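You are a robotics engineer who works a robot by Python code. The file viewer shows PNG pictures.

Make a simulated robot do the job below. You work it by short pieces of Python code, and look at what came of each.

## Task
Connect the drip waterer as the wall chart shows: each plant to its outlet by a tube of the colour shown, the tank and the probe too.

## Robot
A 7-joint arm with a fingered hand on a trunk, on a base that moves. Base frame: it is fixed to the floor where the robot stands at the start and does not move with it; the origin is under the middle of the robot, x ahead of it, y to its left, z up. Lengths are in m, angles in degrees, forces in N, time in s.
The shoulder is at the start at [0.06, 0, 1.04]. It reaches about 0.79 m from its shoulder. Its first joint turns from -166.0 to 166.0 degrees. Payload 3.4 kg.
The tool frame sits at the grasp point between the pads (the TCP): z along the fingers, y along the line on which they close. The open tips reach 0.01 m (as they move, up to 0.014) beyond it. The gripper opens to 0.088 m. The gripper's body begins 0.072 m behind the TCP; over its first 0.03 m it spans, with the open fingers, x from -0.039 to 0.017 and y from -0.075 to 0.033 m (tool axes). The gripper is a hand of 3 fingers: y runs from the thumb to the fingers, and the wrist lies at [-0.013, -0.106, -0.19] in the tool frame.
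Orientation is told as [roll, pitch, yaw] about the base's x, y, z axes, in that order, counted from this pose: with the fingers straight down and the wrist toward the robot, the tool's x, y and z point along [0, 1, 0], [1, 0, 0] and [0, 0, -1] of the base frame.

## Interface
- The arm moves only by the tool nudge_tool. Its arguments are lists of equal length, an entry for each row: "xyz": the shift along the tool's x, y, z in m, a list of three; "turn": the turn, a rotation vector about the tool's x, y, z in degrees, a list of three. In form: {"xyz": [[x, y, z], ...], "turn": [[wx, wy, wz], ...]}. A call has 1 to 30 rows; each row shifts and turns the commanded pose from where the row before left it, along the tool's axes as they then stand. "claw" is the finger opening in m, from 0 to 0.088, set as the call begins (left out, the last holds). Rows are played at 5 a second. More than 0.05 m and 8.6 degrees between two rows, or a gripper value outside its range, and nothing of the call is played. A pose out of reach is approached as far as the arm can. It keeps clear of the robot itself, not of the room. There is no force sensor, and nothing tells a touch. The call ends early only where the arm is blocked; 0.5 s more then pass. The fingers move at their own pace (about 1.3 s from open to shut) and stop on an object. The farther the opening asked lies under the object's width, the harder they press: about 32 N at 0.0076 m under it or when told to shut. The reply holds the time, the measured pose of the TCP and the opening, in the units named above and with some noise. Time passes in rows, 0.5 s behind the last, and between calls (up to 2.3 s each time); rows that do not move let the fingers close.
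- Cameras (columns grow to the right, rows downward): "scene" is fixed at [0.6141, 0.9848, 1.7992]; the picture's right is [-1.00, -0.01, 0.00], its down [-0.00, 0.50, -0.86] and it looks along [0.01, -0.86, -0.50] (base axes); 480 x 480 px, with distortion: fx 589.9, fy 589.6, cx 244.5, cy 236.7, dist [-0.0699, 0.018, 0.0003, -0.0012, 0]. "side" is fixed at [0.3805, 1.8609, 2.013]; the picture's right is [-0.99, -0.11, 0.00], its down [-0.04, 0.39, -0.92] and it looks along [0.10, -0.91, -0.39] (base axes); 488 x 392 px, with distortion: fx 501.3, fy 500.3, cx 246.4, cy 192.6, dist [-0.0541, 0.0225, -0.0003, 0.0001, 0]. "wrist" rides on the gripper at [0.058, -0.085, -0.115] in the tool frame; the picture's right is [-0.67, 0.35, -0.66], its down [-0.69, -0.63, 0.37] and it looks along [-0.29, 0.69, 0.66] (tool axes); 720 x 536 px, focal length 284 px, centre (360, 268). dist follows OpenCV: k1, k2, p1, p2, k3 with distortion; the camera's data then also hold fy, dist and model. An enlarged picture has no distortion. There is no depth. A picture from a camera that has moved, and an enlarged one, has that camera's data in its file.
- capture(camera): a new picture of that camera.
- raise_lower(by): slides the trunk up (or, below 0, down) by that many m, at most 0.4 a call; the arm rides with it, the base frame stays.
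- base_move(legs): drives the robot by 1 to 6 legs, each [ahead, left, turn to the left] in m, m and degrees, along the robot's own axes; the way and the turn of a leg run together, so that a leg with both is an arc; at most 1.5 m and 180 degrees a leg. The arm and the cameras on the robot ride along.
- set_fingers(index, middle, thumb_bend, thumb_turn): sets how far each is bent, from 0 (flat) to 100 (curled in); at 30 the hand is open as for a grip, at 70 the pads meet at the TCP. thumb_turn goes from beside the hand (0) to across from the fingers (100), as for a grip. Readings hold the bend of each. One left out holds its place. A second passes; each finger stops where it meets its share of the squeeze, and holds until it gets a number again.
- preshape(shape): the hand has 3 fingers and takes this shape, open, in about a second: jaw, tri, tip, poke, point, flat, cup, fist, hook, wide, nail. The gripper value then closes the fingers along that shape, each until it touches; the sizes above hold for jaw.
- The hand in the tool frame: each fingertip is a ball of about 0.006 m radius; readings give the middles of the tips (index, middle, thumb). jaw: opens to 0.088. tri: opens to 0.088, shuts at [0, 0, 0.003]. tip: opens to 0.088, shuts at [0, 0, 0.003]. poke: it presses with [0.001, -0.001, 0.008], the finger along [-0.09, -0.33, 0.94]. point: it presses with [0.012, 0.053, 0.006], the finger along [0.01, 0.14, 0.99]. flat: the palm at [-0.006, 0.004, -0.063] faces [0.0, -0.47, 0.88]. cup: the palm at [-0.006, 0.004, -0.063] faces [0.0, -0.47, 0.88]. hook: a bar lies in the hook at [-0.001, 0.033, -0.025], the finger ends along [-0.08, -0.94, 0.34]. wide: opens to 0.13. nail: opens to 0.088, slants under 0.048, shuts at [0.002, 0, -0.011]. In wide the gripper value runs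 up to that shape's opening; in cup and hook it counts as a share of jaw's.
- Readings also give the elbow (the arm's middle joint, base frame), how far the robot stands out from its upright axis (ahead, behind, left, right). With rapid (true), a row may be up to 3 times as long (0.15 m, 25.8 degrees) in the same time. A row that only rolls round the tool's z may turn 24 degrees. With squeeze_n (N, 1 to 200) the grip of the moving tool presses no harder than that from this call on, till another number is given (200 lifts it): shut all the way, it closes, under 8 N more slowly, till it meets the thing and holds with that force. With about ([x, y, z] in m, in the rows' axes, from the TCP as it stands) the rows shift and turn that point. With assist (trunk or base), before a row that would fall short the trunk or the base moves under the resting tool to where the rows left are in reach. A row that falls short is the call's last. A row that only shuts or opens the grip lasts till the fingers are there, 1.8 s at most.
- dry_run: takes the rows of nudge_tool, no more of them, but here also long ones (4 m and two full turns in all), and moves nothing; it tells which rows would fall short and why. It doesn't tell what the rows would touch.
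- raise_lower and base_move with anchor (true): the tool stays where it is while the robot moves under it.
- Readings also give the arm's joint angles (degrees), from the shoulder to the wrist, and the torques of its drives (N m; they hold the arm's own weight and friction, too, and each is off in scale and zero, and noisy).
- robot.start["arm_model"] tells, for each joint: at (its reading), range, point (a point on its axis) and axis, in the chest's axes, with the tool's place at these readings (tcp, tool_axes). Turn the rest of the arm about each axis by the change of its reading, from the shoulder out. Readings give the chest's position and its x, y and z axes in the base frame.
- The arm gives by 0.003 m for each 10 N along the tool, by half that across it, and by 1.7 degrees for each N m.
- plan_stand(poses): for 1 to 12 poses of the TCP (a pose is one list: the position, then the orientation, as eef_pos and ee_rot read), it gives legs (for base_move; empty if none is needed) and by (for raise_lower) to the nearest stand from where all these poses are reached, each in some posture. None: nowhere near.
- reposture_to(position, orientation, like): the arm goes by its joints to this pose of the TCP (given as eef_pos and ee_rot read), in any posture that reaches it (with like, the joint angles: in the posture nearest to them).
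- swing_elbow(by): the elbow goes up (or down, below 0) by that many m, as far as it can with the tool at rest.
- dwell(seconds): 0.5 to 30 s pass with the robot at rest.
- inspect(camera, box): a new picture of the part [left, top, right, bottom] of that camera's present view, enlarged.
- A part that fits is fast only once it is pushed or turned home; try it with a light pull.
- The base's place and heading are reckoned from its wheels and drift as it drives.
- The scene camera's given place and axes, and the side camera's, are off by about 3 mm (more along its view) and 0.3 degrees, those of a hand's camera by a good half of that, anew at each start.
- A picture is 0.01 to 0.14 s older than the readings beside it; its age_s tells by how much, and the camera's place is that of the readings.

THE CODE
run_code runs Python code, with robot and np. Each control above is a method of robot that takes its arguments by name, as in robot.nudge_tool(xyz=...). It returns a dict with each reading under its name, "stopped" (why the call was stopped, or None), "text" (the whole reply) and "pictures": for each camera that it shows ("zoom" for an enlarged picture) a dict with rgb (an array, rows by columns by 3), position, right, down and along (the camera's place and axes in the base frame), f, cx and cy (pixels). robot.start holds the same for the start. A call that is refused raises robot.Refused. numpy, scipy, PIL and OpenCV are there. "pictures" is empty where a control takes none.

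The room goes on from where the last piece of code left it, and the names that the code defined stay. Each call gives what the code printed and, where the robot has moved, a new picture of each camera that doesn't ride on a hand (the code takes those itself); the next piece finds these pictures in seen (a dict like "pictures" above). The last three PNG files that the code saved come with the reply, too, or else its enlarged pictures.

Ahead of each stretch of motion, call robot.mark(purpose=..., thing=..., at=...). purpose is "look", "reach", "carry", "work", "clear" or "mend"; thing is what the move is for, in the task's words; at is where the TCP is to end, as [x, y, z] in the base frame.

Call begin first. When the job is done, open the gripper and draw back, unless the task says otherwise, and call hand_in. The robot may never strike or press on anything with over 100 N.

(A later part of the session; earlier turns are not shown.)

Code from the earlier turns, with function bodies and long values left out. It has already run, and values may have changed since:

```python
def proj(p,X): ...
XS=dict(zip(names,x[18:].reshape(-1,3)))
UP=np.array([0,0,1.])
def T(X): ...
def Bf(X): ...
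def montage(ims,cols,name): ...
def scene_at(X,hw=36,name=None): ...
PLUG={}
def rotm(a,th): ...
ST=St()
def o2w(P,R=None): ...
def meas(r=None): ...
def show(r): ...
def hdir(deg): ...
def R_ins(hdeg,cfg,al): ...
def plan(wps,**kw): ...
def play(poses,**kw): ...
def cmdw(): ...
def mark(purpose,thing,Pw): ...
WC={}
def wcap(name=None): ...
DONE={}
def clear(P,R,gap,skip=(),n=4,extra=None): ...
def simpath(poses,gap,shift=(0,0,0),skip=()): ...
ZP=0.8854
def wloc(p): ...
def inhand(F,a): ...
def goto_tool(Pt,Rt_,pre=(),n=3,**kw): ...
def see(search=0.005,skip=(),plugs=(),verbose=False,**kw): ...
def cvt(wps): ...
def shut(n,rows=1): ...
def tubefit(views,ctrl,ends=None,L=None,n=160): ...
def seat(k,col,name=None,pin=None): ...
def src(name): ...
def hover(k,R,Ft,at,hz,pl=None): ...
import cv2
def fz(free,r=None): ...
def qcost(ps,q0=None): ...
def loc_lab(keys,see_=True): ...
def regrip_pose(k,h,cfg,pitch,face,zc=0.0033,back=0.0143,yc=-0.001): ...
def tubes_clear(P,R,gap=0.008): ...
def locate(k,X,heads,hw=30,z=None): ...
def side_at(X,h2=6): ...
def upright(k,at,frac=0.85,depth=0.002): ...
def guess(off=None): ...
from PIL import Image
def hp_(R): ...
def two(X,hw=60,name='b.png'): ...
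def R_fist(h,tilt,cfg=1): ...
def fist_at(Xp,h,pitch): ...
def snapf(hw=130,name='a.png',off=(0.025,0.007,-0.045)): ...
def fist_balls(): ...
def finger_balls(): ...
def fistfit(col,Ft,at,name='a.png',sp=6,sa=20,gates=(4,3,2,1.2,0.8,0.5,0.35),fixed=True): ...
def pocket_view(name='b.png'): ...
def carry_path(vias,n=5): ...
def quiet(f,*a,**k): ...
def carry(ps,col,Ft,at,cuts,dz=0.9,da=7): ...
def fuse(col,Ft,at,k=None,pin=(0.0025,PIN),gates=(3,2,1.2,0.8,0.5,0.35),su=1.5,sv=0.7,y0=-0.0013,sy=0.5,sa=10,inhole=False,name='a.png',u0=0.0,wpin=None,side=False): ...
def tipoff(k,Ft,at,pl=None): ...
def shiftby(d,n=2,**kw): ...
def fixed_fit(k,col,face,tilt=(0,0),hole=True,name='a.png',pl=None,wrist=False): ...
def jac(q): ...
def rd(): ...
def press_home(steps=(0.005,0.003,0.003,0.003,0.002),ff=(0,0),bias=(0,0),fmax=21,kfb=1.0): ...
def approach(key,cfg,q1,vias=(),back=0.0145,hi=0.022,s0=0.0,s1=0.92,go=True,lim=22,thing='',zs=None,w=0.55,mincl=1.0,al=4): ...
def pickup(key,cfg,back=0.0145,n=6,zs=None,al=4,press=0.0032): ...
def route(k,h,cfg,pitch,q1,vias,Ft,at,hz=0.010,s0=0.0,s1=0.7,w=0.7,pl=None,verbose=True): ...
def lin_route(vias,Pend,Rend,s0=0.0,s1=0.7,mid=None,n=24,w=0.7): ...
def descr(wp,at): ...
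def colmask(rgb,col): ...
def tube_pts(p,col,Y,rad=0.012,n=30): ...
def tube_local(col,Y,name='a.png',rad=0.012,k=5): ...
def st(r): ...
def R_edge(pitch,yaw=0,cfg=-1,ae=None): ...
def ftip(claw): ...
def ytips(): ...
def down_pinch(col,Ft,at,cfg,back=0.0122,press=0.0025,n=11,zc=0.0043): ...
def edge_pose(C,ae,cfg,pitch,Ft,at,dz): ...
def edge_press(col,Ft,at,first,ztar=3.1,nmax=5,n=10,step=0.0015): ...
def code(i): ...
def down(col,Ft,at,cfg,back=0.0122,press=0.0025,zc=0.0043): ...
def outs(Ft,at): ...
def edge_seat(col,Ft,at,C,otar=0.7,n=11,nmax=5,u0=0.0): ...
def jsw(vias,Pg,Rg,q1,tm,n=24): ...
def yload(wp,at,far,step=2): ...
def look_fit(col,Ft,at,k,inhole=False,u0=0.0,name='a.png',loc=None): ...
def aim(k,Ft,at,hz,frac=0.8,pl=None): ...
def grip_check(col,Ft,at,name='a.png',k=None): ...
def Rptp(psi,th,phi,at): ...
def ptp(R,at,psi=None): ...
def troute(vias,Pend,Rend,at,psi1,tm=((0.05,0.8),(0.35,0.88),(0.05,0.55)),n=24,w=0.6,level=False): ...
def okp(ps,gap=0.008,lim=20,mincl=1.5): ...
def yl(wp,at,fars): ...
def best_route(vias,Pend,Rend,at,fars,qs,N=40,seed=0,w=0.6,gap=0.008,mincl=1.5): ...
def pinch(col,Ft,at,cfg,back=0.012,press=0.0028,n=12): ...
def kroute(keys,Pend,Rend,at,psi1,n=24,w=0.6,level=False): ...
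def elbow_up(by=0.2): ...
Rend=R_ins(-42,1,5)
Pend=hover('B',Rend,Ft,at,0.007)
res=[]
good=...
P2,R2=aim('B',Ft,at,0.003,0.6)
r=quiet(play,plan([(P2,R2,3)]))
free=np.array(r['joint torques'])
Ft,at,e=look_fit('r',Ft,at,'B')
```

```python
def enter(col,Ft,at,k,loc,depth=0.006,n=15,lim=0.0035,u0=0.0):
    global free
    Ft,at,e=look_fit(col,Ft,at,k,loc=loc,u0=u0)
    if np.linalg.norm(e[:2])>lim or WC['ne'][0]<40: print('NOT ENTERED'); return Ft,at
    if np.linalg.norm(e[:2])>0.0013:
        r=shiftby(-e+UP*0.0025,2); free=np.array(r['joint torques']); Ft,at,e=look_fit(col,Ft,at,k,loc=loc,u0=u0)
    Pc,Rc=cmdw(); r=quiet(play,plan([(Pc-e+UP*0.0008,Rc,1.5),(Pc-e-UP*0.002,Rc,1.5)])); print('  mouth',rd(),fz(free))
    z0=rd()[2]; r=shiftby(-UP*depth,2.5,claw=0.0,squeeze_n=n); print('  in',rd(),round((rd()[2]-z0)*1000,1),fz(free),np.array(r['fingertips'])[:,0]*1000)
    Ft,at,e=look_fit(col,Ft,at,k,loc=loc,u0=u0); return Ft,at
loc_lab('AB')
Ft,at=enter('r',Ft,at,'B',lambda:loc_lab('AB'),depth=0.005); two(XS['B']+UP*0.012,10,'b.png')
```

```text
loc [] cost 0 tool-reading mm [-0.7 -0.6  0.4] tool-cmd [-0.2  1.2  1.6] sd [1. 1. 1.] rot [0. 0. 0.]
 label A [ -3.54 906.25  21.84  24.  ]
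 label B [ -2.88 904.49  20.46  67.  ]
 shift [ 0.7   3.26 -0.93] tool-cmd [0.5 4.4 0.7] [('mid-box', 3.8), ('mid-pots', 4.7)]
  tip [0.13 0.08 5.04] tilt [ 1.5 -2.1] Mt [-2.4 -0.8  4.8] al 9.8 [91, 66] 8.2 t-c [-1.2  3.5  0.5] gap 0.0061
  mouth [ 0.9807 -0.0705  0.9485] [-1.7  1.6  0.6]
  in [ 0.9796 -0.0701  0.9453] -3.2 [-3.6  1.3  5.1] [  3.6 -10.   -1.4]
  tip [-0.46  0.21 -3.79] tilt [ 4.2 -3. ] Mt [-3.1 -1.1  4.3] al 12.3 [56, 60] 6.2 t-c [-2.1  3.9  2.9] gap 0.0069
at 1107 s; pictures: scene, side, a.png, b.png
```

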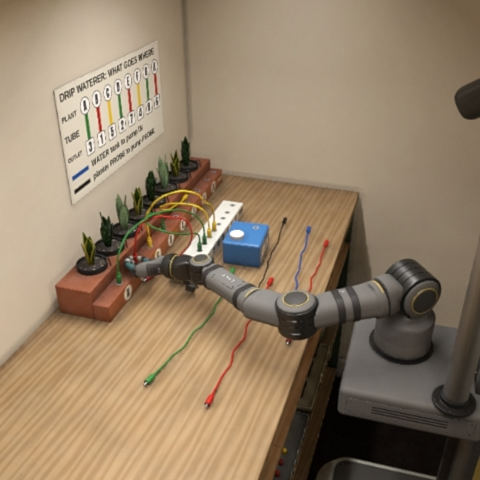

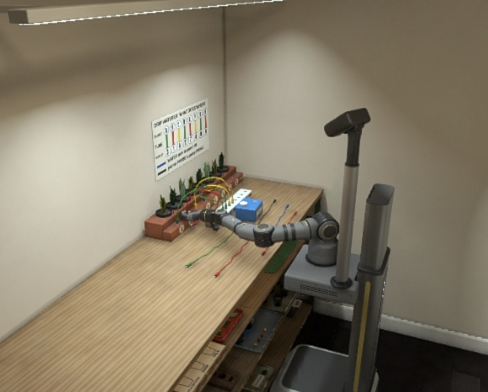

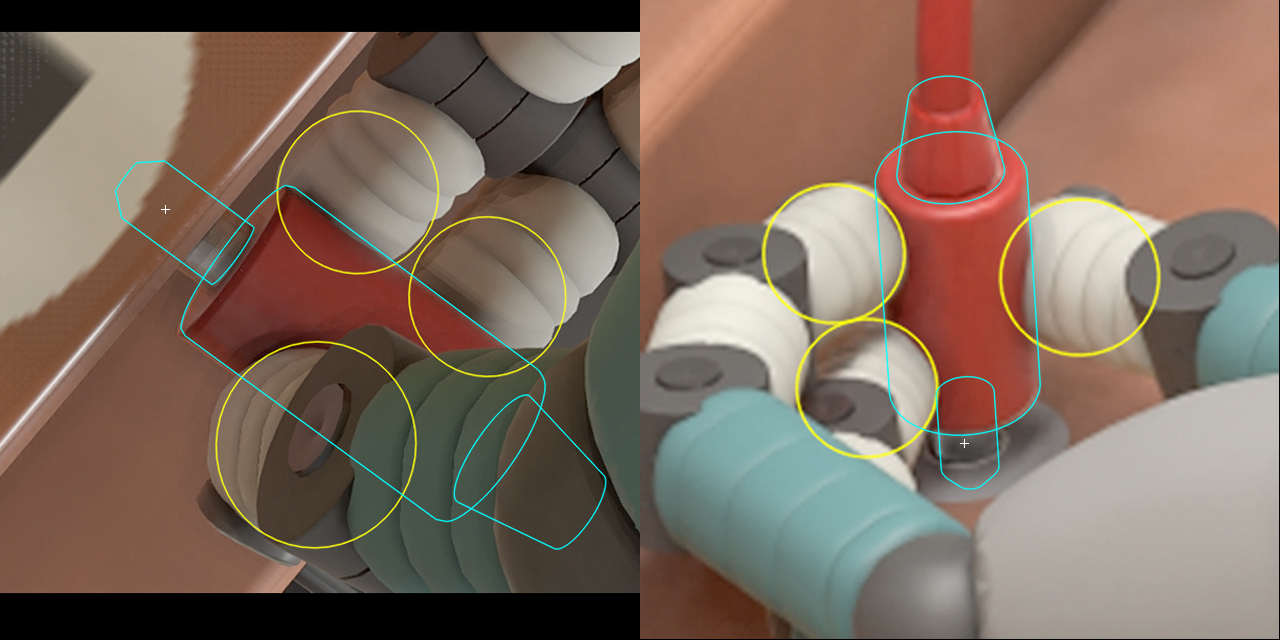

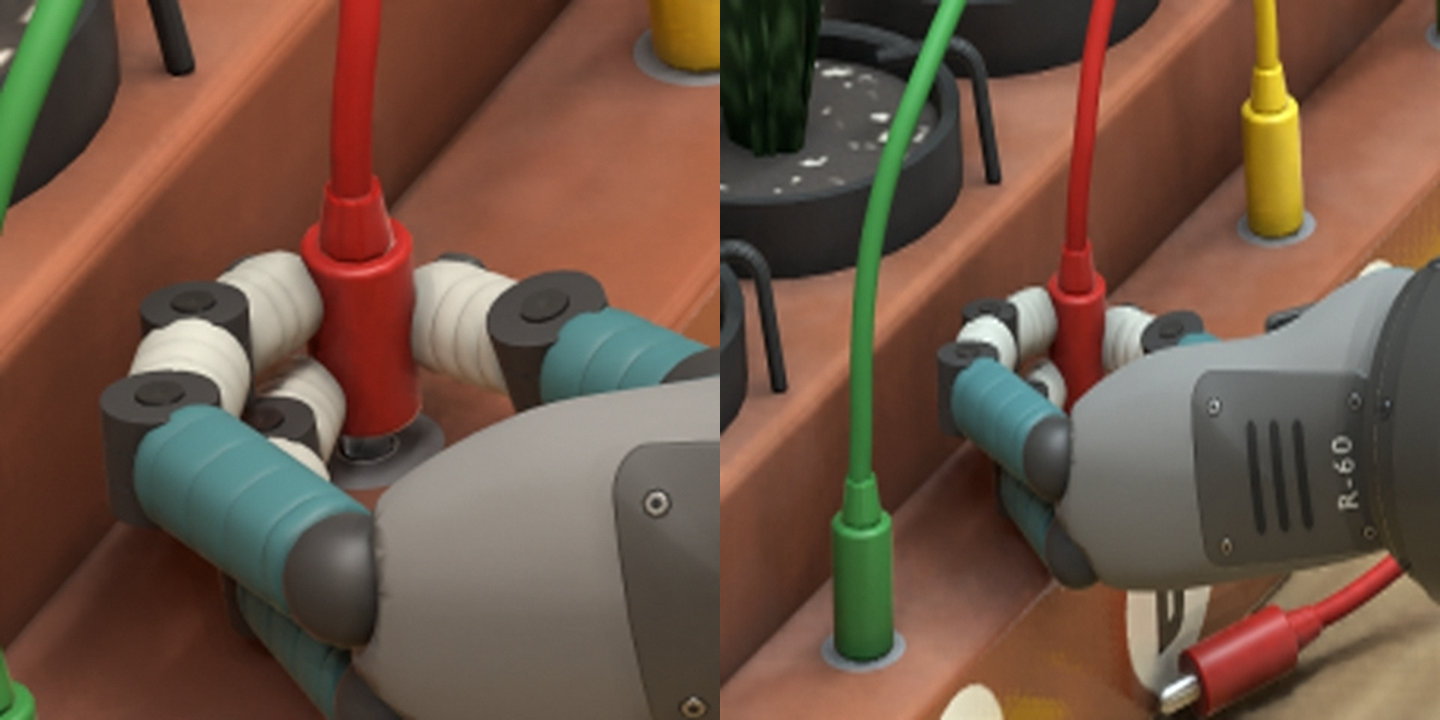

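```python
def regrip(col,k,h,cfg,pitch,face,off,loc,back=0.015,u0=0.0,unload=0.0015,wpin=False):
    global free
    Pg,Rg=regrip_pose(k,h,cfg,pitch,face,zc=0.0032,back=back); Pc,Rc=cmdw(); print('  clear',clear(Pg-UP*face,Rg,0.008,n=3))
    r=quiet(play,plan([(Pc+UP*unload,Rc,2),(Pg-off,Rg,3)]),claw=0.019,squeeze_n=7); free=np.array(r['joint torques'])
    quiet(guess,off) if loc is None else quiet(loc)
    Ft,at=inhand(XS[k]+UP*face,-UP); Ft,at=quiet(fuse,col,Ft,at,k=k,gates=(2.5,2,1.5,1.2,0.8,0.5,0.35),wpin=wpin,sy=3,sv=1.5,inhole=True,u0=u0); Pw,Rw=WC['tool']; G=Ft-back*at
    print('  grip point',np.round(G*1000,1),'face',np.round(T(Pw+Rw@Ft-XS[k])*1000,1),'tilt',np.round(np.degrees(T(Rw@at)[:2]),1),WC['ne'],round(WC['so'].cost,1),'t-c',np.round(T(Pw-cmdw()[0])*1000,1)); return Ft,at,Rw@(G-[-0.002,-0.0008,0.0032])
def press(e,ff,steps=(0.005,0.003,0.003,0.003,0.002),bias=(0,0),n=24,fmax=21):
    global free,P_free
    r=shiftby(e,1.5) if np.linalg.norm(e)>0.0007 else ST.last; free=np.array(r['joint torques']); quiet(shut,7); quiet(shut,16); quiet(shut,n); P_free=(cmdw()[0].copy(),rd())
    return press_home(steps,ff=ff,bias=bias,fmax=fmax)
Ft,at,e=regrip('r','B',-43,1,8,0.0055,Bf([-0.0005,0.0038,0.0005]),lambda:loc_lab('AB'))
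if np.linalg.norm(e)<0.004 and WC['ne'][0]>40 and WC['ne'][1]>25:
    tot=press(e,(0.2,-0.08)); F,a=fixed_fit('B','r',0.001,(0,0),name='b.png')
```

```text
clear [('index-ledge', 2.2), ('itip-ledge', 2.3), ('mid-box', 3.2)]
  grip point [-2.7 -0.3  2.9] face [-0.8  0.   5.4] tilt [ 4.4 -2.5] [104, 121] 15.0 t-c [-2.9  3.9 -0.4]
push 5.0 dz -3.9 z 0.9476 drift [ 0.2 -2.3] force [-5.1  1.1  5.3] gap 0.0066 tip x [ 3.  -8.8 -2.8] None
push 8.0 dz -2.2 z 0.9454 drift [-0.2 -0.3] force [-5.  -0.1  8.9] gap 0.0063 tip x [ 3.  -8.8 -3.5] None
push 11.0 dz 0.0 z 0.9454 drift [ 0.3 -1.5] force [-5.3  0.  13.8] gap 0.0063 tip x [  2.1 -10.1  -4.4] None
push 14.0 dz -1.6 z 0.9438 drift [ 0.1 -1.3] force [-10.3   0.6  18.7] gap 0.0063 tip x [ 2.7 -9.7 -4.4] None
push 16.0 dz -1.8 z 0.942 drift [2.3 1.3] force [ 2.3 -1.  16.2] gap 0.0058 tip x [ 7.6 -9.7 -7. ] None
B face - socket [0.31 0.98 3.53] tilt [ -3.5 -13.2] [53] [0.2  0.56 0.34 1.03 1.47] 8.1
at 1118 s; pictures: scene, side, a.png, b.png
```

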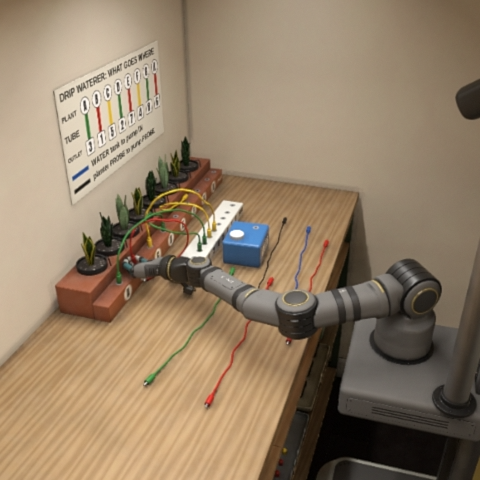

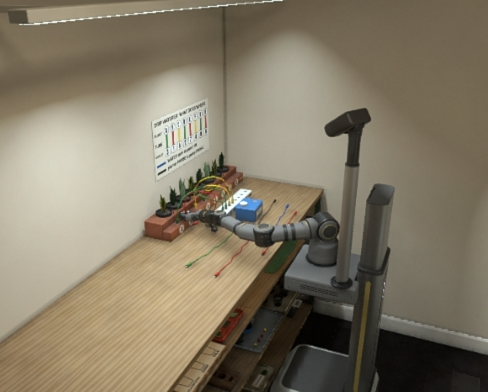

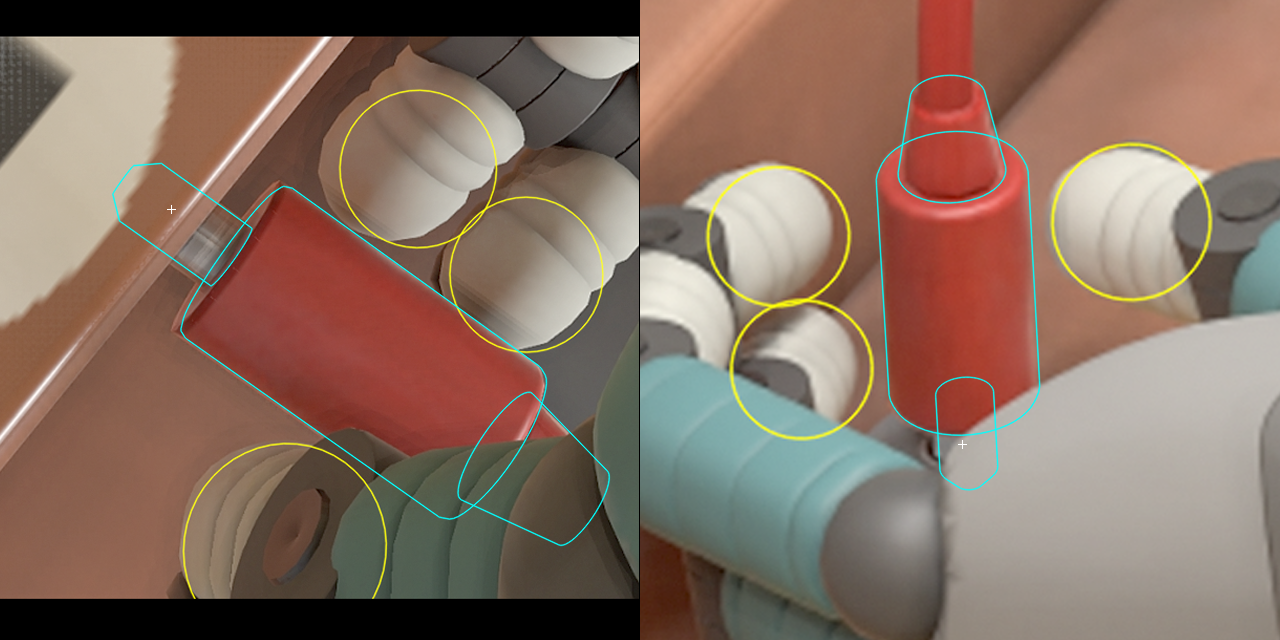

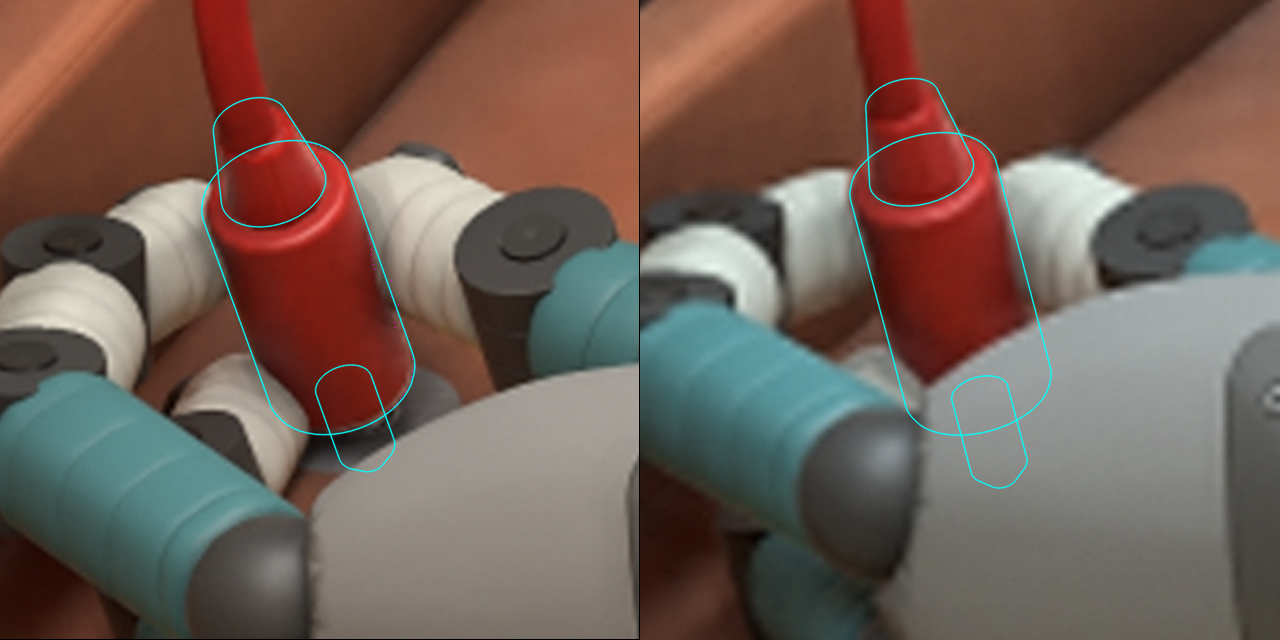

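```python
print(rd(),T(cmdw()[0]),T(P_free[0]),P_free[1]); Pc,Rc=cmdw(); P0=P_free[0]
r=quiet(play,plan([(np.array([P0[0],P0[1],Pc[2]+0.006])+Bf([-0.0008,-0.0005,0]),Rc,3)])); print(rd(),fz(free),ST.last['fingertips'])
r=quiet(play,plan([(cmdw()[0]+UP*0.001,Rc,2),(P0-UP*0.001,Rc,2.5)]),claw=0.019,squeeze_n=7); print(rd(),fz(free)); free=np.array(r['joint torques'])
quiet(loc_lab,'AB'); Ft,at=inhand(XS['B']+UP*0.0045,-UP); Ft,at=fuse('r',Ft,at,k='B',gates=(2.5,2,1.5,1.2,0.8,0.5,0.35),wpin=False,sy=3,sv=1.5,inhole=True); F,a=fixed_fit('B','r',0.0045,(0,0),name='b.png')
```

```text
[ 0.9839 -0.0692  0.942 ] [ 0.9843 -0.0711  0.9333] [ 0.9814 -0.0737  0.9493] [ 0.9816 -0.0705  0.9515]
[ 0.9831 -0.0709  0.9415] [18.6  0.1  6.7] [[0.0085, 0.0088, 0.0026], [-0.0094, 0.0116, 0.0031], [-0.0055, -0.0071, 0.0013]]
[ 0.9819 -0.0716  0.9476] [-2.1  0.2  0.3]
in hand F [0.0102 0.0004 0.0061] a [ 0.9617 -0.0028  0.2741] alpha 15.9 behind [ 5.9 19.1 10.1] outward [ 1.7 -3.3  1.4] give [3.2 3.3 3.3] sd [0.51 0.23 0.18 0.21 0.36] [94, 131]
  cost 18.2 shift [ 1.52 -1.51] Mt [-1.3  0.4  2.8] tool-cmd [-3.6  3.6 -1.5]
  pin tip - socket mm [-0.13 -0.32 -3.67] face - socket [-1.07  0.54  5.74] tilt deg [ 5.7 -5.2]
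B face - socket [-1.05  0.66  6.17] tilt [ 6.8 -6.9] [134] [0.1  0.39 0.27 0.52 0.76] 18.6
at 1122 s; pictures: scene, side, a.png, b.png
```

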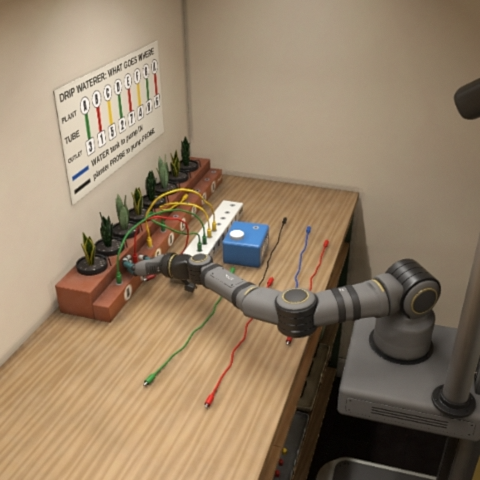

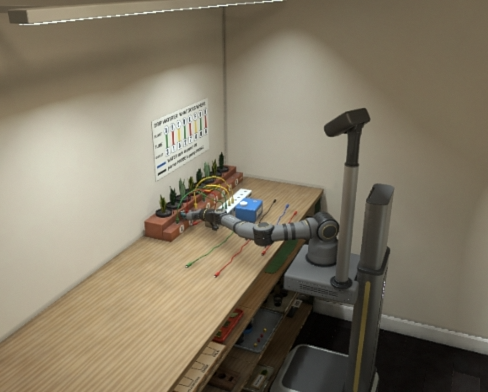

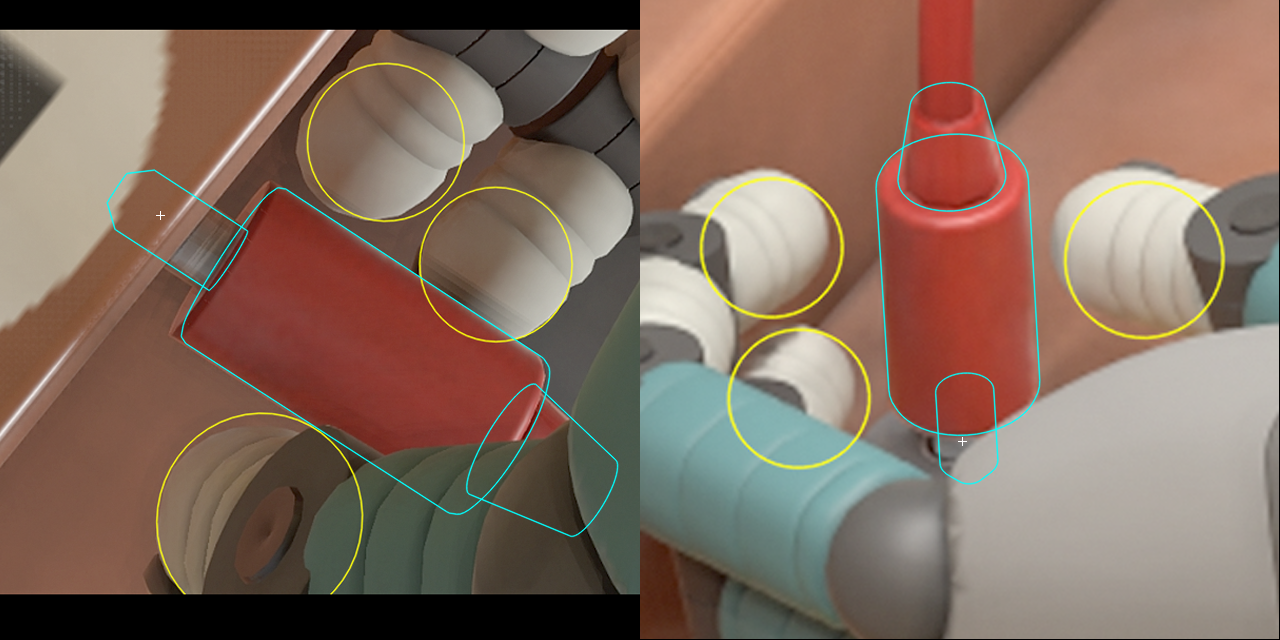

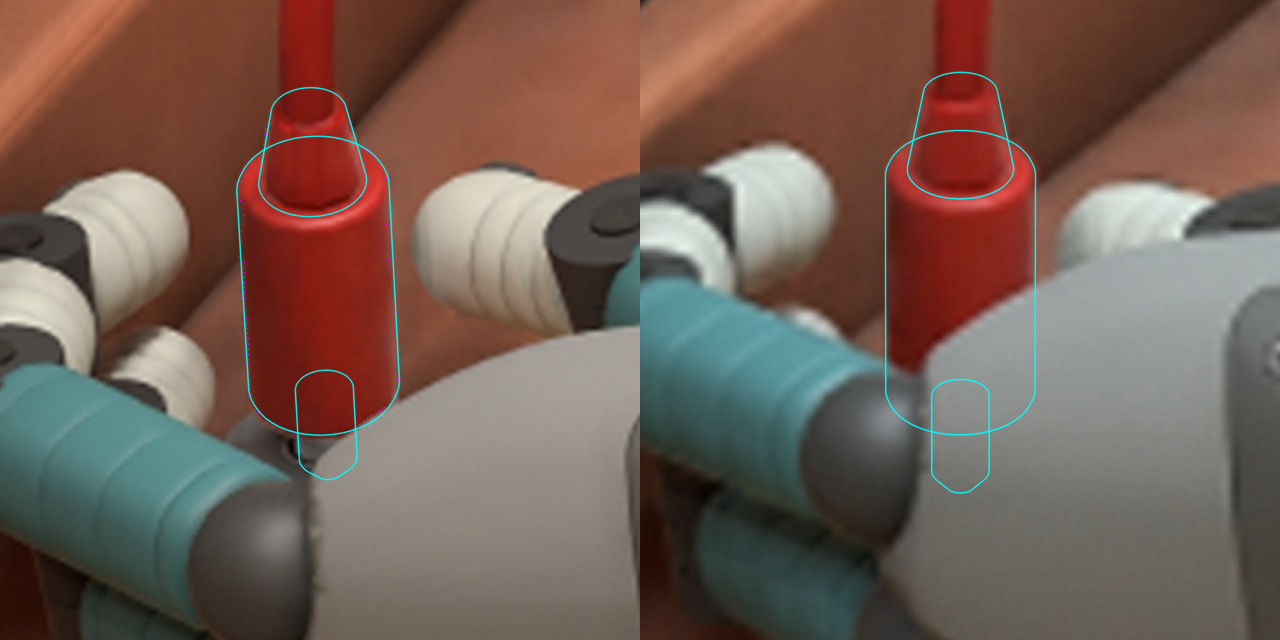

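```python
def hole_fit(col,Ft,at,k,loc,sy=0.8,u0=0.0,name='a.png'):
    quiet(loc); Ft,at=quiet(fuse,col,Ft,at,k=k,gates=(2.5,2,1.5,1.2,0.8,0.5,0.35),wpin=False,sy=sy,y0=ytips(),sv=1.5,su=2.0,inhole=True,u0=u0,name=name); Pw,Rw=WC['tool']; a=Rw@at; face=(Pw+Rw@Ft-XS[k])[2]
    print('   face',round(face*1000,1),'tilt',np.round(np.degrees(T(a)[:2]),1),'Mt',np.round((Ft-0.012*at)*1000,1),'al',round(np.degrees(np.arctan2(at[2],abs(at[0]))),1),WC['ne'],round(WC['so'].cost,1)); return Ft,at,a,face
def press_vis(col,Ft,at,k,loc,steps=(0.004,0.003,0.003,0.002,0.002),ffy=-0.12,ffz=0.08,fmax=20,u0=0.0,gain=0.8):
    global P_free
    P_free=(cmdw()[0].copy(),cmdw()[1].copy()); tot=0; Ft,at,a,face=hole_fit(col,Ft,at,k,loc,u0=u0)
    for s in steps:
        Pc,Rc=cmdw(); l=np.array([a[0],a[1],0])*(face+0.016)*gain; l*=min(1,0.002/max(np.linalg.norm(l),1e-9)); hz=Rc[:,2]*[1,1,0]; hz/=np.linalg.norm(hz); w=Rc@np.array([-0.013,-0.106,-0.19]); ax=np.cross(w,UP); ax/=np.linalg.norm(ax)
        z0=rd()[2]; r=quiet(play,plan([(Pc+l+s*(ffy*Rc[:,1]+ffz*hz-UP),rotm(ax,np.radians(s*1000*0.22))@Rc,1.5)])); tot+=s; f=fz(free)
        print('push',round(tot*1000,1),'dz',round((rd()[2]-z0)*1000,1),rd(),'force',f,'tip x',np.array(r['fingertips'])[:,0]*1000,'pitch',hp_(o2w(*meas())[1])[1:3],r['stopped'])
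        Ft,at,a,face=hole_fit(col,Ft,at,k,loc,u0=u0)
        if r['stopped'] or f[2]>fmax or face<0.0009 or np.hypot(a[0],a[1])>0.16: break
    return Ft,at,face
locB=lambda:loc_lab('AB')
Pw,Rw=WC['tool']; Fw,aw=Pw+Rw@Ft,Rw@at; Rg=R_ins(-43,1,4.5); Pg=Fw-0.0152*aw-Rg@np.array([-0.002,0,0.0032]); print(clear(Pg,Rg,0.019,n=2))
r=quiet(goto_tool,Pg,Rg,n=2); free=np.array(r['joint torques']); quiet(shut,7); quiet(shut,14); quiet(locB); Ft,at=inhand(Fw,aw); Ft,at,a,face=hole_fit('r',Ft,at,'B',locB)
P2,R2=upright('B',at,frac=0.9,depth=0.001); r=quiet(play,plan([(P2,R2,2.5)]),claw=0.0,squeeze_n=22); print(fz(free))
Ft,at,face=press_vis('r',Ft,at,'B',locB); F,a=fixed_fit('B','r',face,(0,0),name='b.png')
```

```text
[('mid-box', 4.5), ('cam-table', 5.1)]
   face 5.6 tilt [ 6.3 -5.1] Mt [ 1.9 -0.1  4.3] al 12.8 [55, 56] 8.0
turn 7.3 [('g3', 'mid', 22.0), ('y2', 'thumb', 180.4), ('y1', 'ttip', 78.3), ('g1', 'thumb', 103.5)] [('itip-ledge', 3.1), ('index-ledge', 3.7), ('mid-box', 3.9), ('mid-pots', 4.9)]
[-9.3  0.5  1. ]
   face 5.9 tilt [ 2.9 -0.4] Mt [ 2.5 -0.3  3.1] al 14.0 [57, 22] 8.5
push 4.0 dz 1.2 [ 0.9818 -0.0749  0.9513] force [-15.8   1.6   6.1] tip x [ 1.8 -9.2  0. ] pitch [12, -1] None
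   face 5.5 tilt [3.9 1. ] Mt [ 1.7 -0.8  2.9] al 14.5 [70, 32] 5.3
push 7.0 dz -3.3 [ 0.984  -0.0733  0.948 ] force [-8.1  1.2  8.6] tip x [ 1.  -9.2 -3. ] pitch [13, -1] None
   face 3.8 tilt [ 0.1 -0. ] Mt [ 1.1 -0.9  2.9] al 13.0 [70, 24] 3.5
push 10.0 dz -0.4 [ 0.9834 -0.073   0.9476] force [-7.4  2.3 10.4] tip x [  1.  -10.8  -2.9] pitch [13, -2] None
   face 4.3 tilt [-0.1 -0.4] Mt [-0.8 -0.9  2.6] al 13.6 [55, 28] 4.8
push 12.0 dz -1.6 [ 0.9829 -0.0717  0.946 ] force [-4.3  2.1 11.9] tip x [  1.  -10.8  -2.9] pitch [14, -2] None
   face 4.0 tilt [-0.6 -1.4] Mt [-1.4 -1.   2.7] al 14.2 [51, 29] 4.6
push 14.0 dz -3.2 [ 0.9842 -0.0732  0.9428] force [-5.2  2.5 10.9] tip x [ 6.3 -9.4 -1.6] pitch [14, -2] None
   face -0.4 tilt [-0.6 -1.2] Mt [-1.3 -1.2  2. ] al 14.5 [57, 36] 4.9
B face - socket [ 0.02  0.02 -0.81] tilt [-1.7  0.4] [34] [0.18 0.66 0.67 2.42 2.22] 0.7
at 1131 s; pictures: scene, side, a.png, b.png
```

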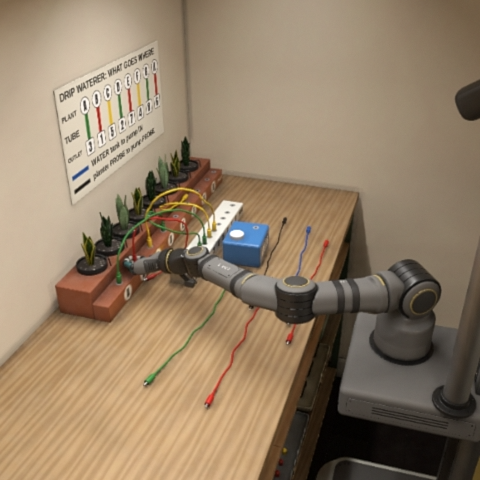

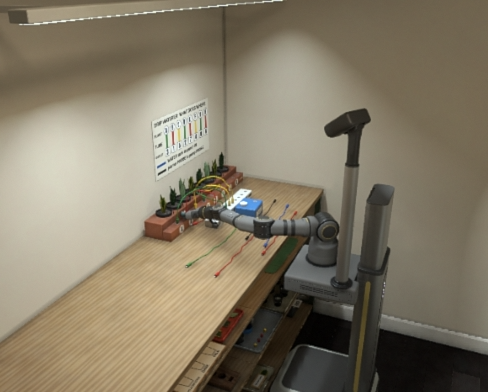

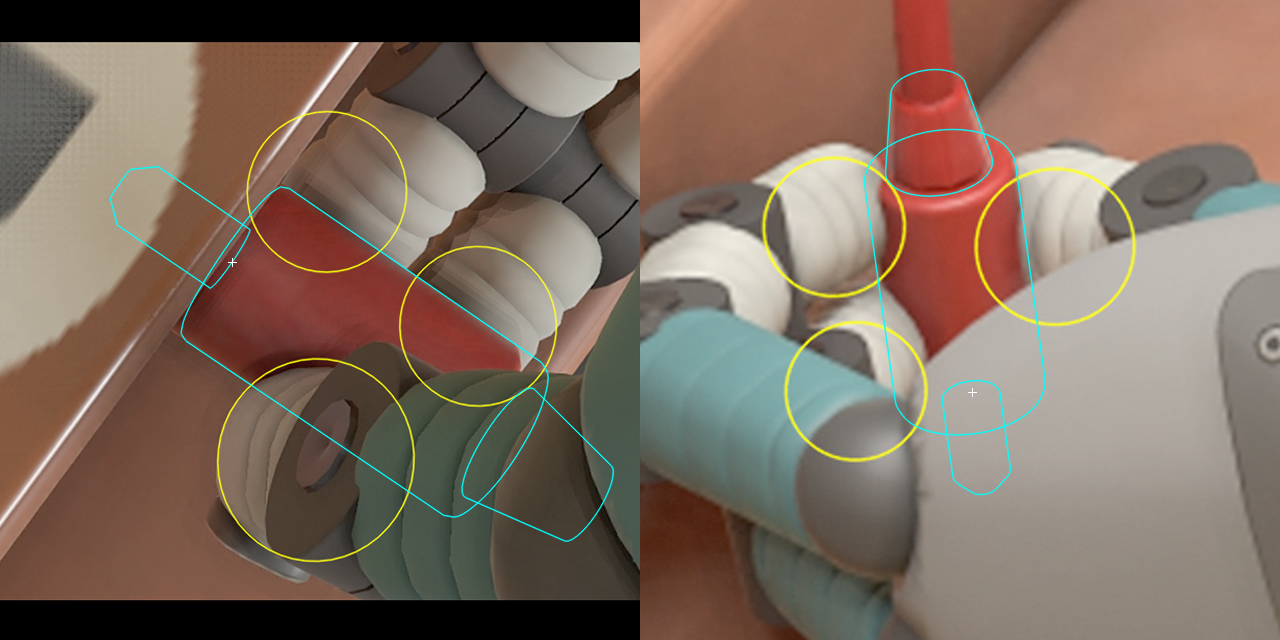

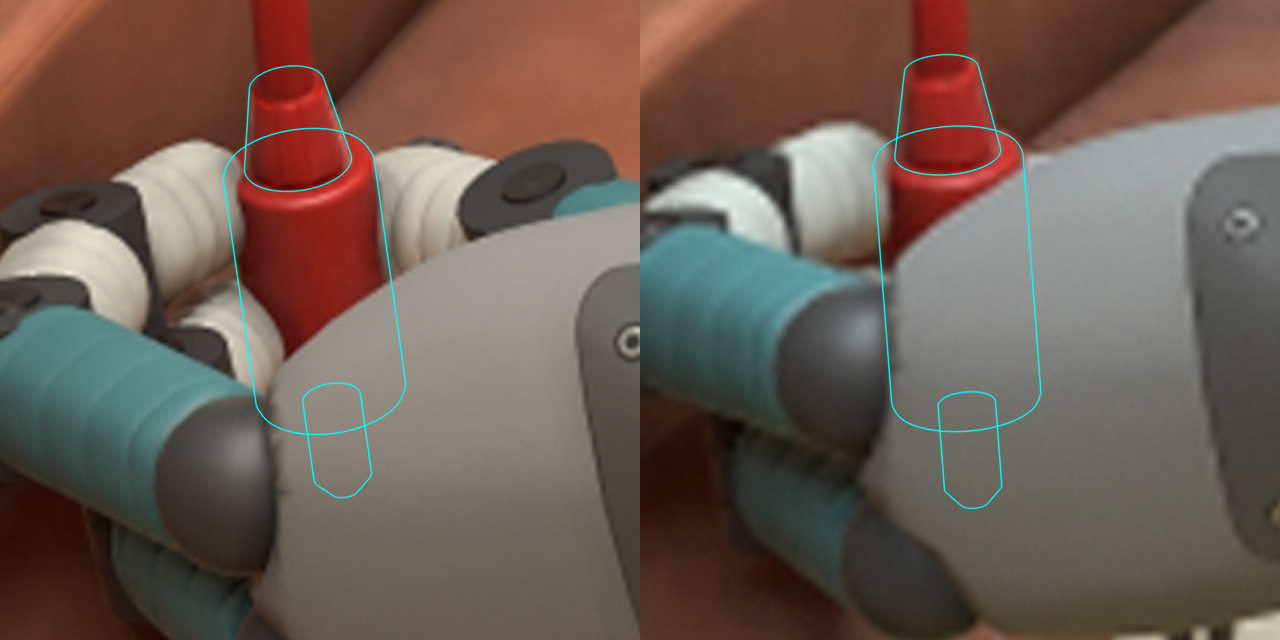

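```python
def finish(k,col,h,name,unload=0.0045,back=((0.028,0.008),(0.05,0.03)),claw=0.022):
    r=shiftby(UP*unload,2); z0=rd()[2]; f0=fz(free); r=shiftby(UP*0.0035,1.5); print('unloaded',f0,'pull dz',round((rd()[2]-z0)*1000,1),fz(free))
    r=shiftby(-UP*0.002,1); Pc,Rc=cmdw(); mark('clear',name,Pc-hdir(h)*back[-1][0]+UP*back[-1][1])
    r=quiet(play,plan([(Pc,Rc,2)]+[(Pc-hdir(h)*b+UP*u,Rc,2.5) for b,u in back]),claw=claw,squeeze_n=8); quiet(guess); DONE[k]=col; return seat(k,col)
im=finish('B','r',-43,'red plug in plant B',back=((0.028,0.008),(0.06,0.04)))
i2=locate('r1a',Bf([.94,-.06,ZP]),[40,55,70],hw=12); montage([im,i2],2,'a.png'); two(Bf([.90,-.08,.95]),52,'b.png'); show(ST.last)
```

```text
unloaded [-5.1  1.7  2.6] pull dz 3.4 [-1.4  2.5  1.8]
B face - socket [0.02 0.01 1.  ] tilt [0.1 0. ] [13] [0.16 0.39 5.   0.62 1.04]
r1a [ 0.9538 -0.0734  0.8854] yaw 57.9 pitch -0.1 [138] 7.6
t 1137.3 stopped None TCP(dtz) [ 0.9412 -0.0355  0.9838] off cmd mm [0.2 0.4 0.4] deg [ 0.1 -0.2 -0.2] gap 0.0226
  q [-48.2, 80.5, -81.6, 85.7, -22.1, -30.8, 13.4] tq [-0.09, -10.42, -5.1, -1.29, 0.2, 0.33, 0.07] elbow [0.4694 0.1677 1.0804] tips [[0.0053, 0.0172, 0.0036], [-0.0096, 0.0171, 0.0037], [0.0002, -0.0189, 0.0009]] [60.0, 60.0, 59.0, 100.0]
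at 1137 s; pictures: scene, side, a.png, b.png
```

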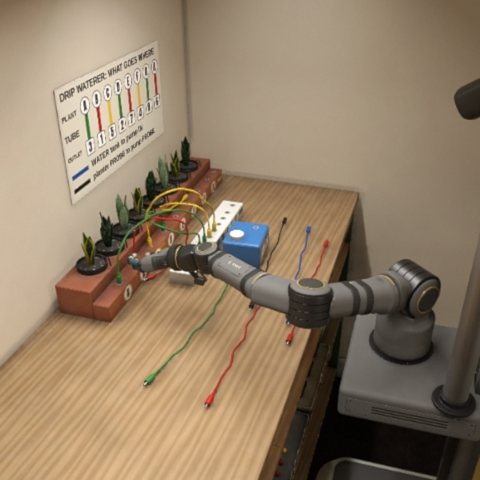

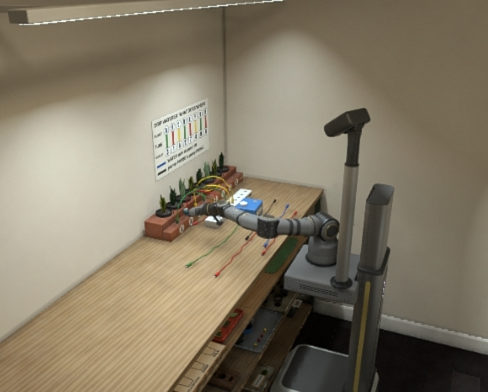

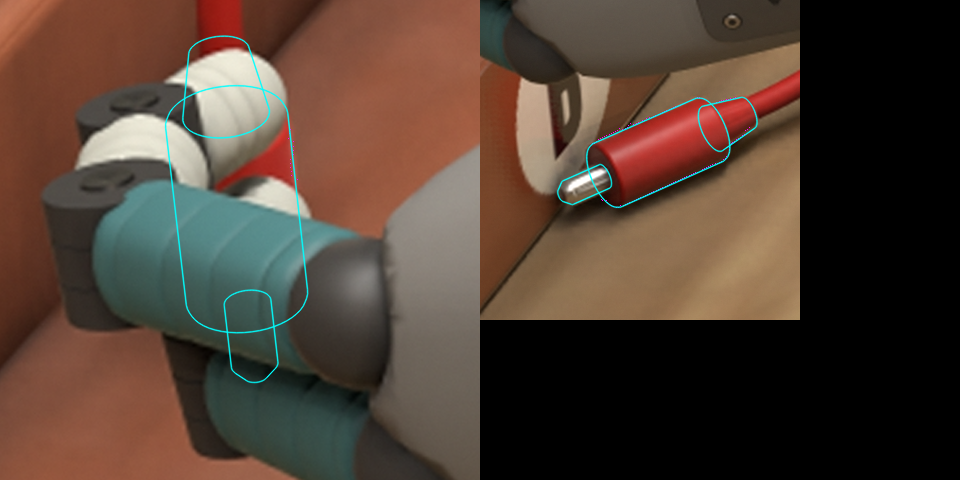

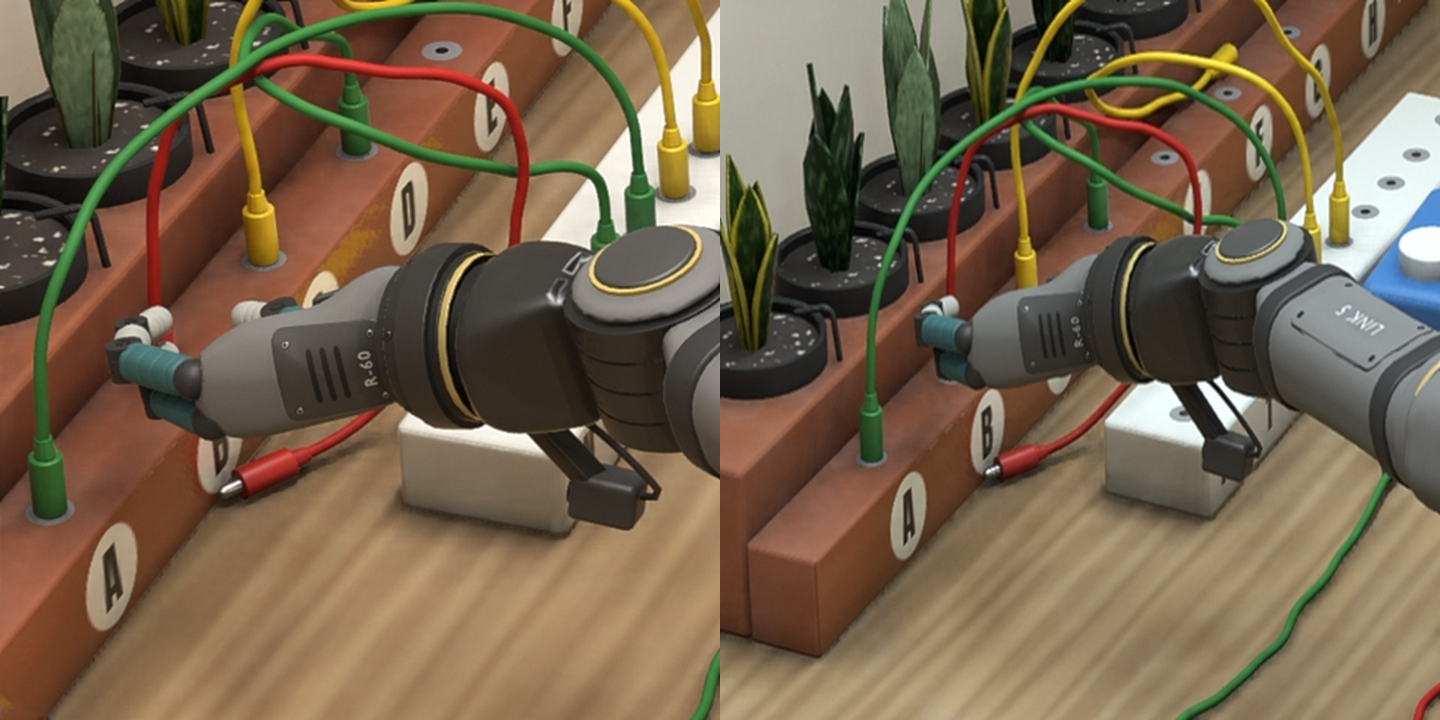

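```python
quiet(see); w=wcap('a.png'); print(src('tubefit')); print(src('tube_pts')); print(src('wrist_loc'))
s2=scene_at(Bf([.92,-.12,.96]),42); Image.fromarray(np.asarray(s2['rgb'])).resize((960,960)).save('b.png'); print(np.asarray(s2['rgb']).shape)
```

```text
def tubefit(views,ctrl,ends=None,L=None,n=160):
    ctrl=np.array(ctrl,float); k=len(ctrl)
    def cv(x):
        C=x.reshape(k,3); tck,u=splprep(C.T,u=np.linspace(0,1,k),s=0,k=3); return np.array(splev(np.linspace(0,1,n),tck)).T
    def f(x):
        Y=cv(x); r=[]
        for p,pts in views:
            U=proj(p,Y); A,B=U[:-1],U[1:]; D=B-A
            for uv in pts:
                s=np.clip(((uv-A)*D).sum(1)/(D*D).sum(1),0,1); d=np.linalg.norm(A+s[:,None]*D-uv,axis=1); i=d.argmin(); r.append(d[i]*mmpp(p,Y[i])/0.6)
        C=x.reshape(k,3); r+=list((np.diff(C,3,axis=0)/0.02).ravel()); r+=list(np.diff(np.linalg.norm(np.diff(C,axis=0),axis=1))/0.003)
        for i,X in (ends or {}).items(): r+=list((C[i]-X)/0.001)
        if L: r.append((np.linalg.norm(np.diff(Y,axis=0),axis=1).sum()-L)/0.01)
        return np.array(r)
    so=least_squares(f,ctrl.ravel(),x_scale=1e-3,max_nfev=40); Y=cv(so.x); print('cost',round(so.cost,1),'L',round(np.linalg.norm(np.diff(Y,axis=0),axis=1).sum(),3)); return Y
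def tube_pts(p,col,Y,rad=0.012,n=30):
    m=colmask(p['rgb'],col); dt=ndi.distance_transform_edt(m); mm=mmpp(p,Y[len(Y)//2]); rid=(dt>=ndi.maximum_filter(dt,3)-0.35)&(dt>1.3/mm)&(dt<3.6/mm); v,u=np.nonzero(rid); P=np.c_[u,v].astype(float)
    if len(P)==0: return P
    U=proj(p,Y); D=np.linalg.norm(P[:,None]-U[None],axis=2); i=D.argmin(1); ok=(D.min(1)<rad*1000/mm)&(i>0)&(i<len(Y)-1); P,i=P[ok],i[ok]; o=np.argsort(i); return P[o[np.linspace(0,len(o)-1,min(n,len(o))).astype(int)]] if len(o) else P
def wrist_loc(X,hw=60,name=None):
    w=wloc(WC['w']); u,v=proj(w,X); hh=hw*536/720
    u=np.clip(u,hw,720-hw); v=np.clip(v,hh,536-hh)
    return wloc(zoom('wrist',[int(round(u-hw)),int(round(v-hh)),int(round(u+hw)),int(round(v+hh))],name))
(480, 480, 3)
at 1137 s; pictures: a.png, b.png
```

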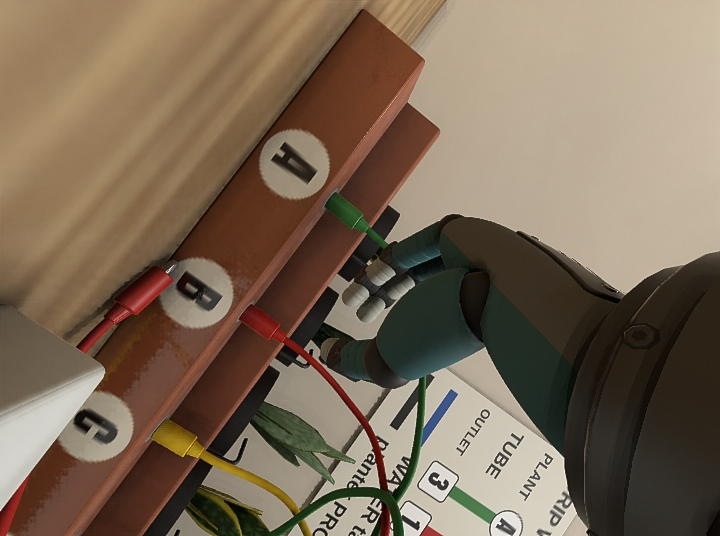

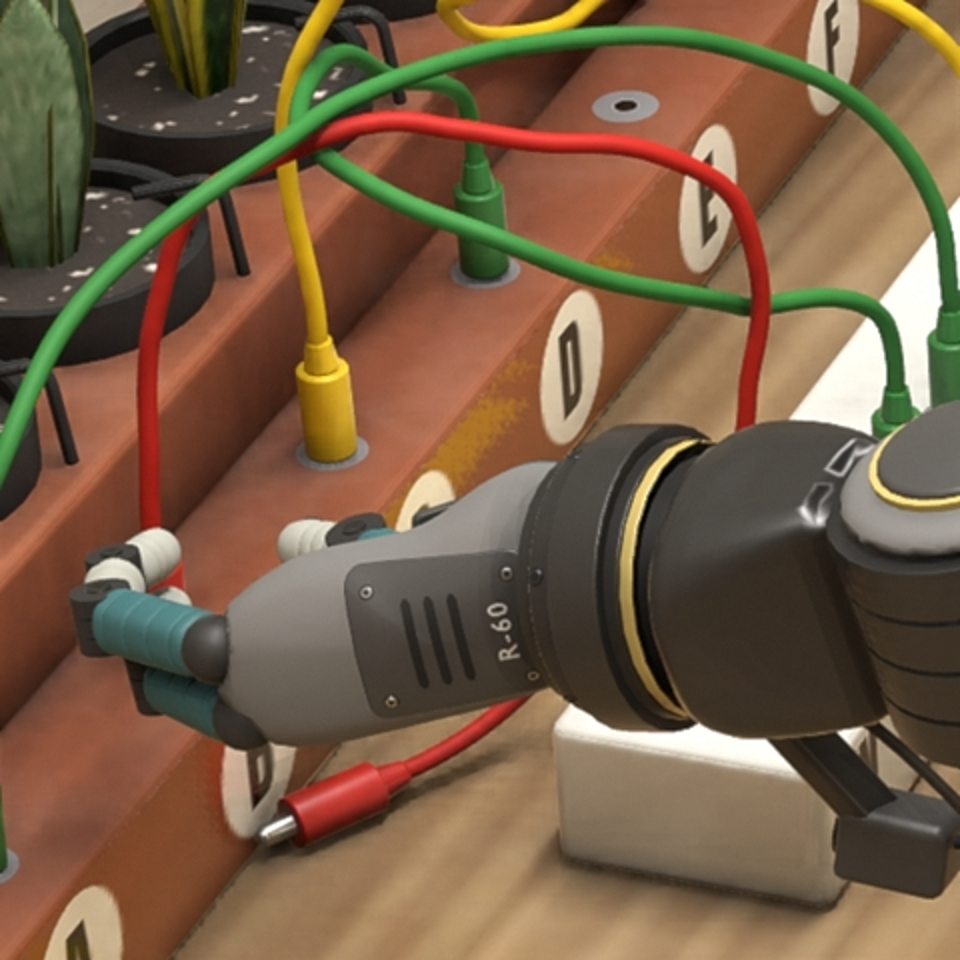

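```python
def tube_all(col,ctrl,ends=None,L=None,rads=(0.03,0.012),name='a.png',wrist=True,hw=50):
    ctrl=np.array(ctrl); X=ctrl.mean(0); vs=[scene_at(X,hw),side_at(X,int(hw*0.66))]+([wloc(WC['w'])] if wrist else []); k=len(ctrl); Y=np.array([np.interp(np.linspace(0,k-1,60),np.arange(k),ctrl[:,i]) for i in range(3)]).T
    for rad in rads:
        views=[(p,tube_pts(p,col,Y,rad)) for p in vs]; Y=tubefit(views,Y[np.linspace(0,len(Y)-1,k).astype(int)],ends=ends,L=L,n=100)
    ims=[]; print([len(v[1]) for v in views])
    for p,pts in views:
        im=np.asarray(p['rgb']).copy()
        for u,v in proj(p,Y): cv2.circle(im,(int(u),int(v)),1,(0,255,255),-1)
        for u,v in pts: cv2.circle(im,(int(u),int(v)),2,(255,255,255),-1)
        ims.append(np.asarray(Image.fromarray(im).resize((int(im.shape[1]*536/im.shape[0]),536))))
    Image.fromarray(np.hstack(ims)).save(name); return Y
F,a=PLUG['r1a']; ctrl=[XS['B']+UP*0.032]+[Bf(x) for x in ([.98,-.085,1.01],[.955,-.125,1.045],[.915,-.165,1.04],[.885,-.18,1.0],[.885,-.175,.955],[.895,-.155,.915],[.915,-.13,.892])]+[F-0.032*a]
Yr=tube_all('r',ctrl,ends={0:ctrl[0],8:ctrl[-1]},L=0.41,name='c.png'); print(np.round(T(Yr[::7]),3))
i=50+np.abs(Yr[50:,2]-0.968).argmin(); Xh=Yr[i]; th=Yr[i+3]-Yr[i-3]; th/=np.linalg.norm(th); print(i,T(Xh),np.round(T(th),2))
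for h in (-40,-50,-60):
    for p in (14,22):
        R=R_ins(h,1,p); print(h,p,np.round(R.T@th,2),clear(Xh,R,0.03,n=2),[(k,n,float(v)) for k,n,v in tubes_clear(Xh,R,0.03) if v<15])
```

```text
cost 58.1 L 0.423
cost 67.3 L 0.441
[30, 30, 22]
[[ 0.982 -0.074  0.963]
 [ 0.981 -0.076  0.994]
 [ 0.972 -0.074  1.031]
 [ 0.955 -0.074  1.061]
 [ 0.931 -0.083  1.073]
 [ 0.903 -0.101  1.066]
 [ 0.88  -0.124  1.054]
 [ 0.866 -0.145  1.038]
 [ 0.862 -0.157  1.013]
 [ 0.865 -0.164  0.984]
 [ 0.872 -0.166  0.956]
 [ 0.882 -0.158  0.933]
 [ 0.895 -0.138  0.916]
 [ 0.912 -0.116  0.902]
 [ 0.933 -0.102  0.887]]
67 [ 0.8684 -0.1664  0.9678] [ 0.25 -0.06 -0.97]
-40 14 [0.88 0.12 0.46] [('ttip-tube2', 8.9), ('thumb-tube2', 10.1)] [('g1', 'ttip', 8.9)]
-40 22 [0.81 0.12 0.58] [('ttip-tube2', 9.0), ('thumb-tube2', 10.0)] [('g1', 'ttip', 9.2)]
-50 14 [0.89 0.16 0.43] [('ttip-tube2', 10.2), ('thumb-tube2', 13.9)] [('g1', 'ttip', 10.7)]
-50 22 [0.82 0.16 0.55] [('ttip-tube2', 10.3), ('thumb-tube2', 13.7)] [('g1', 'ttip', 10.9)]
-60 14 [0.89 0.19 0.41] [('ttip-tube2', 12.6), ('ttip-plug2', 16.4)] [('g1', 'ttip', 13.2)]
-60 22 [0.83 0.19 0.53] [('ttip-tube2', 12.7), ('ttip-plug2', 16.2)] [('g1', 'ttip', 13.4)]
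at 1137 s; pictures: c.png
```

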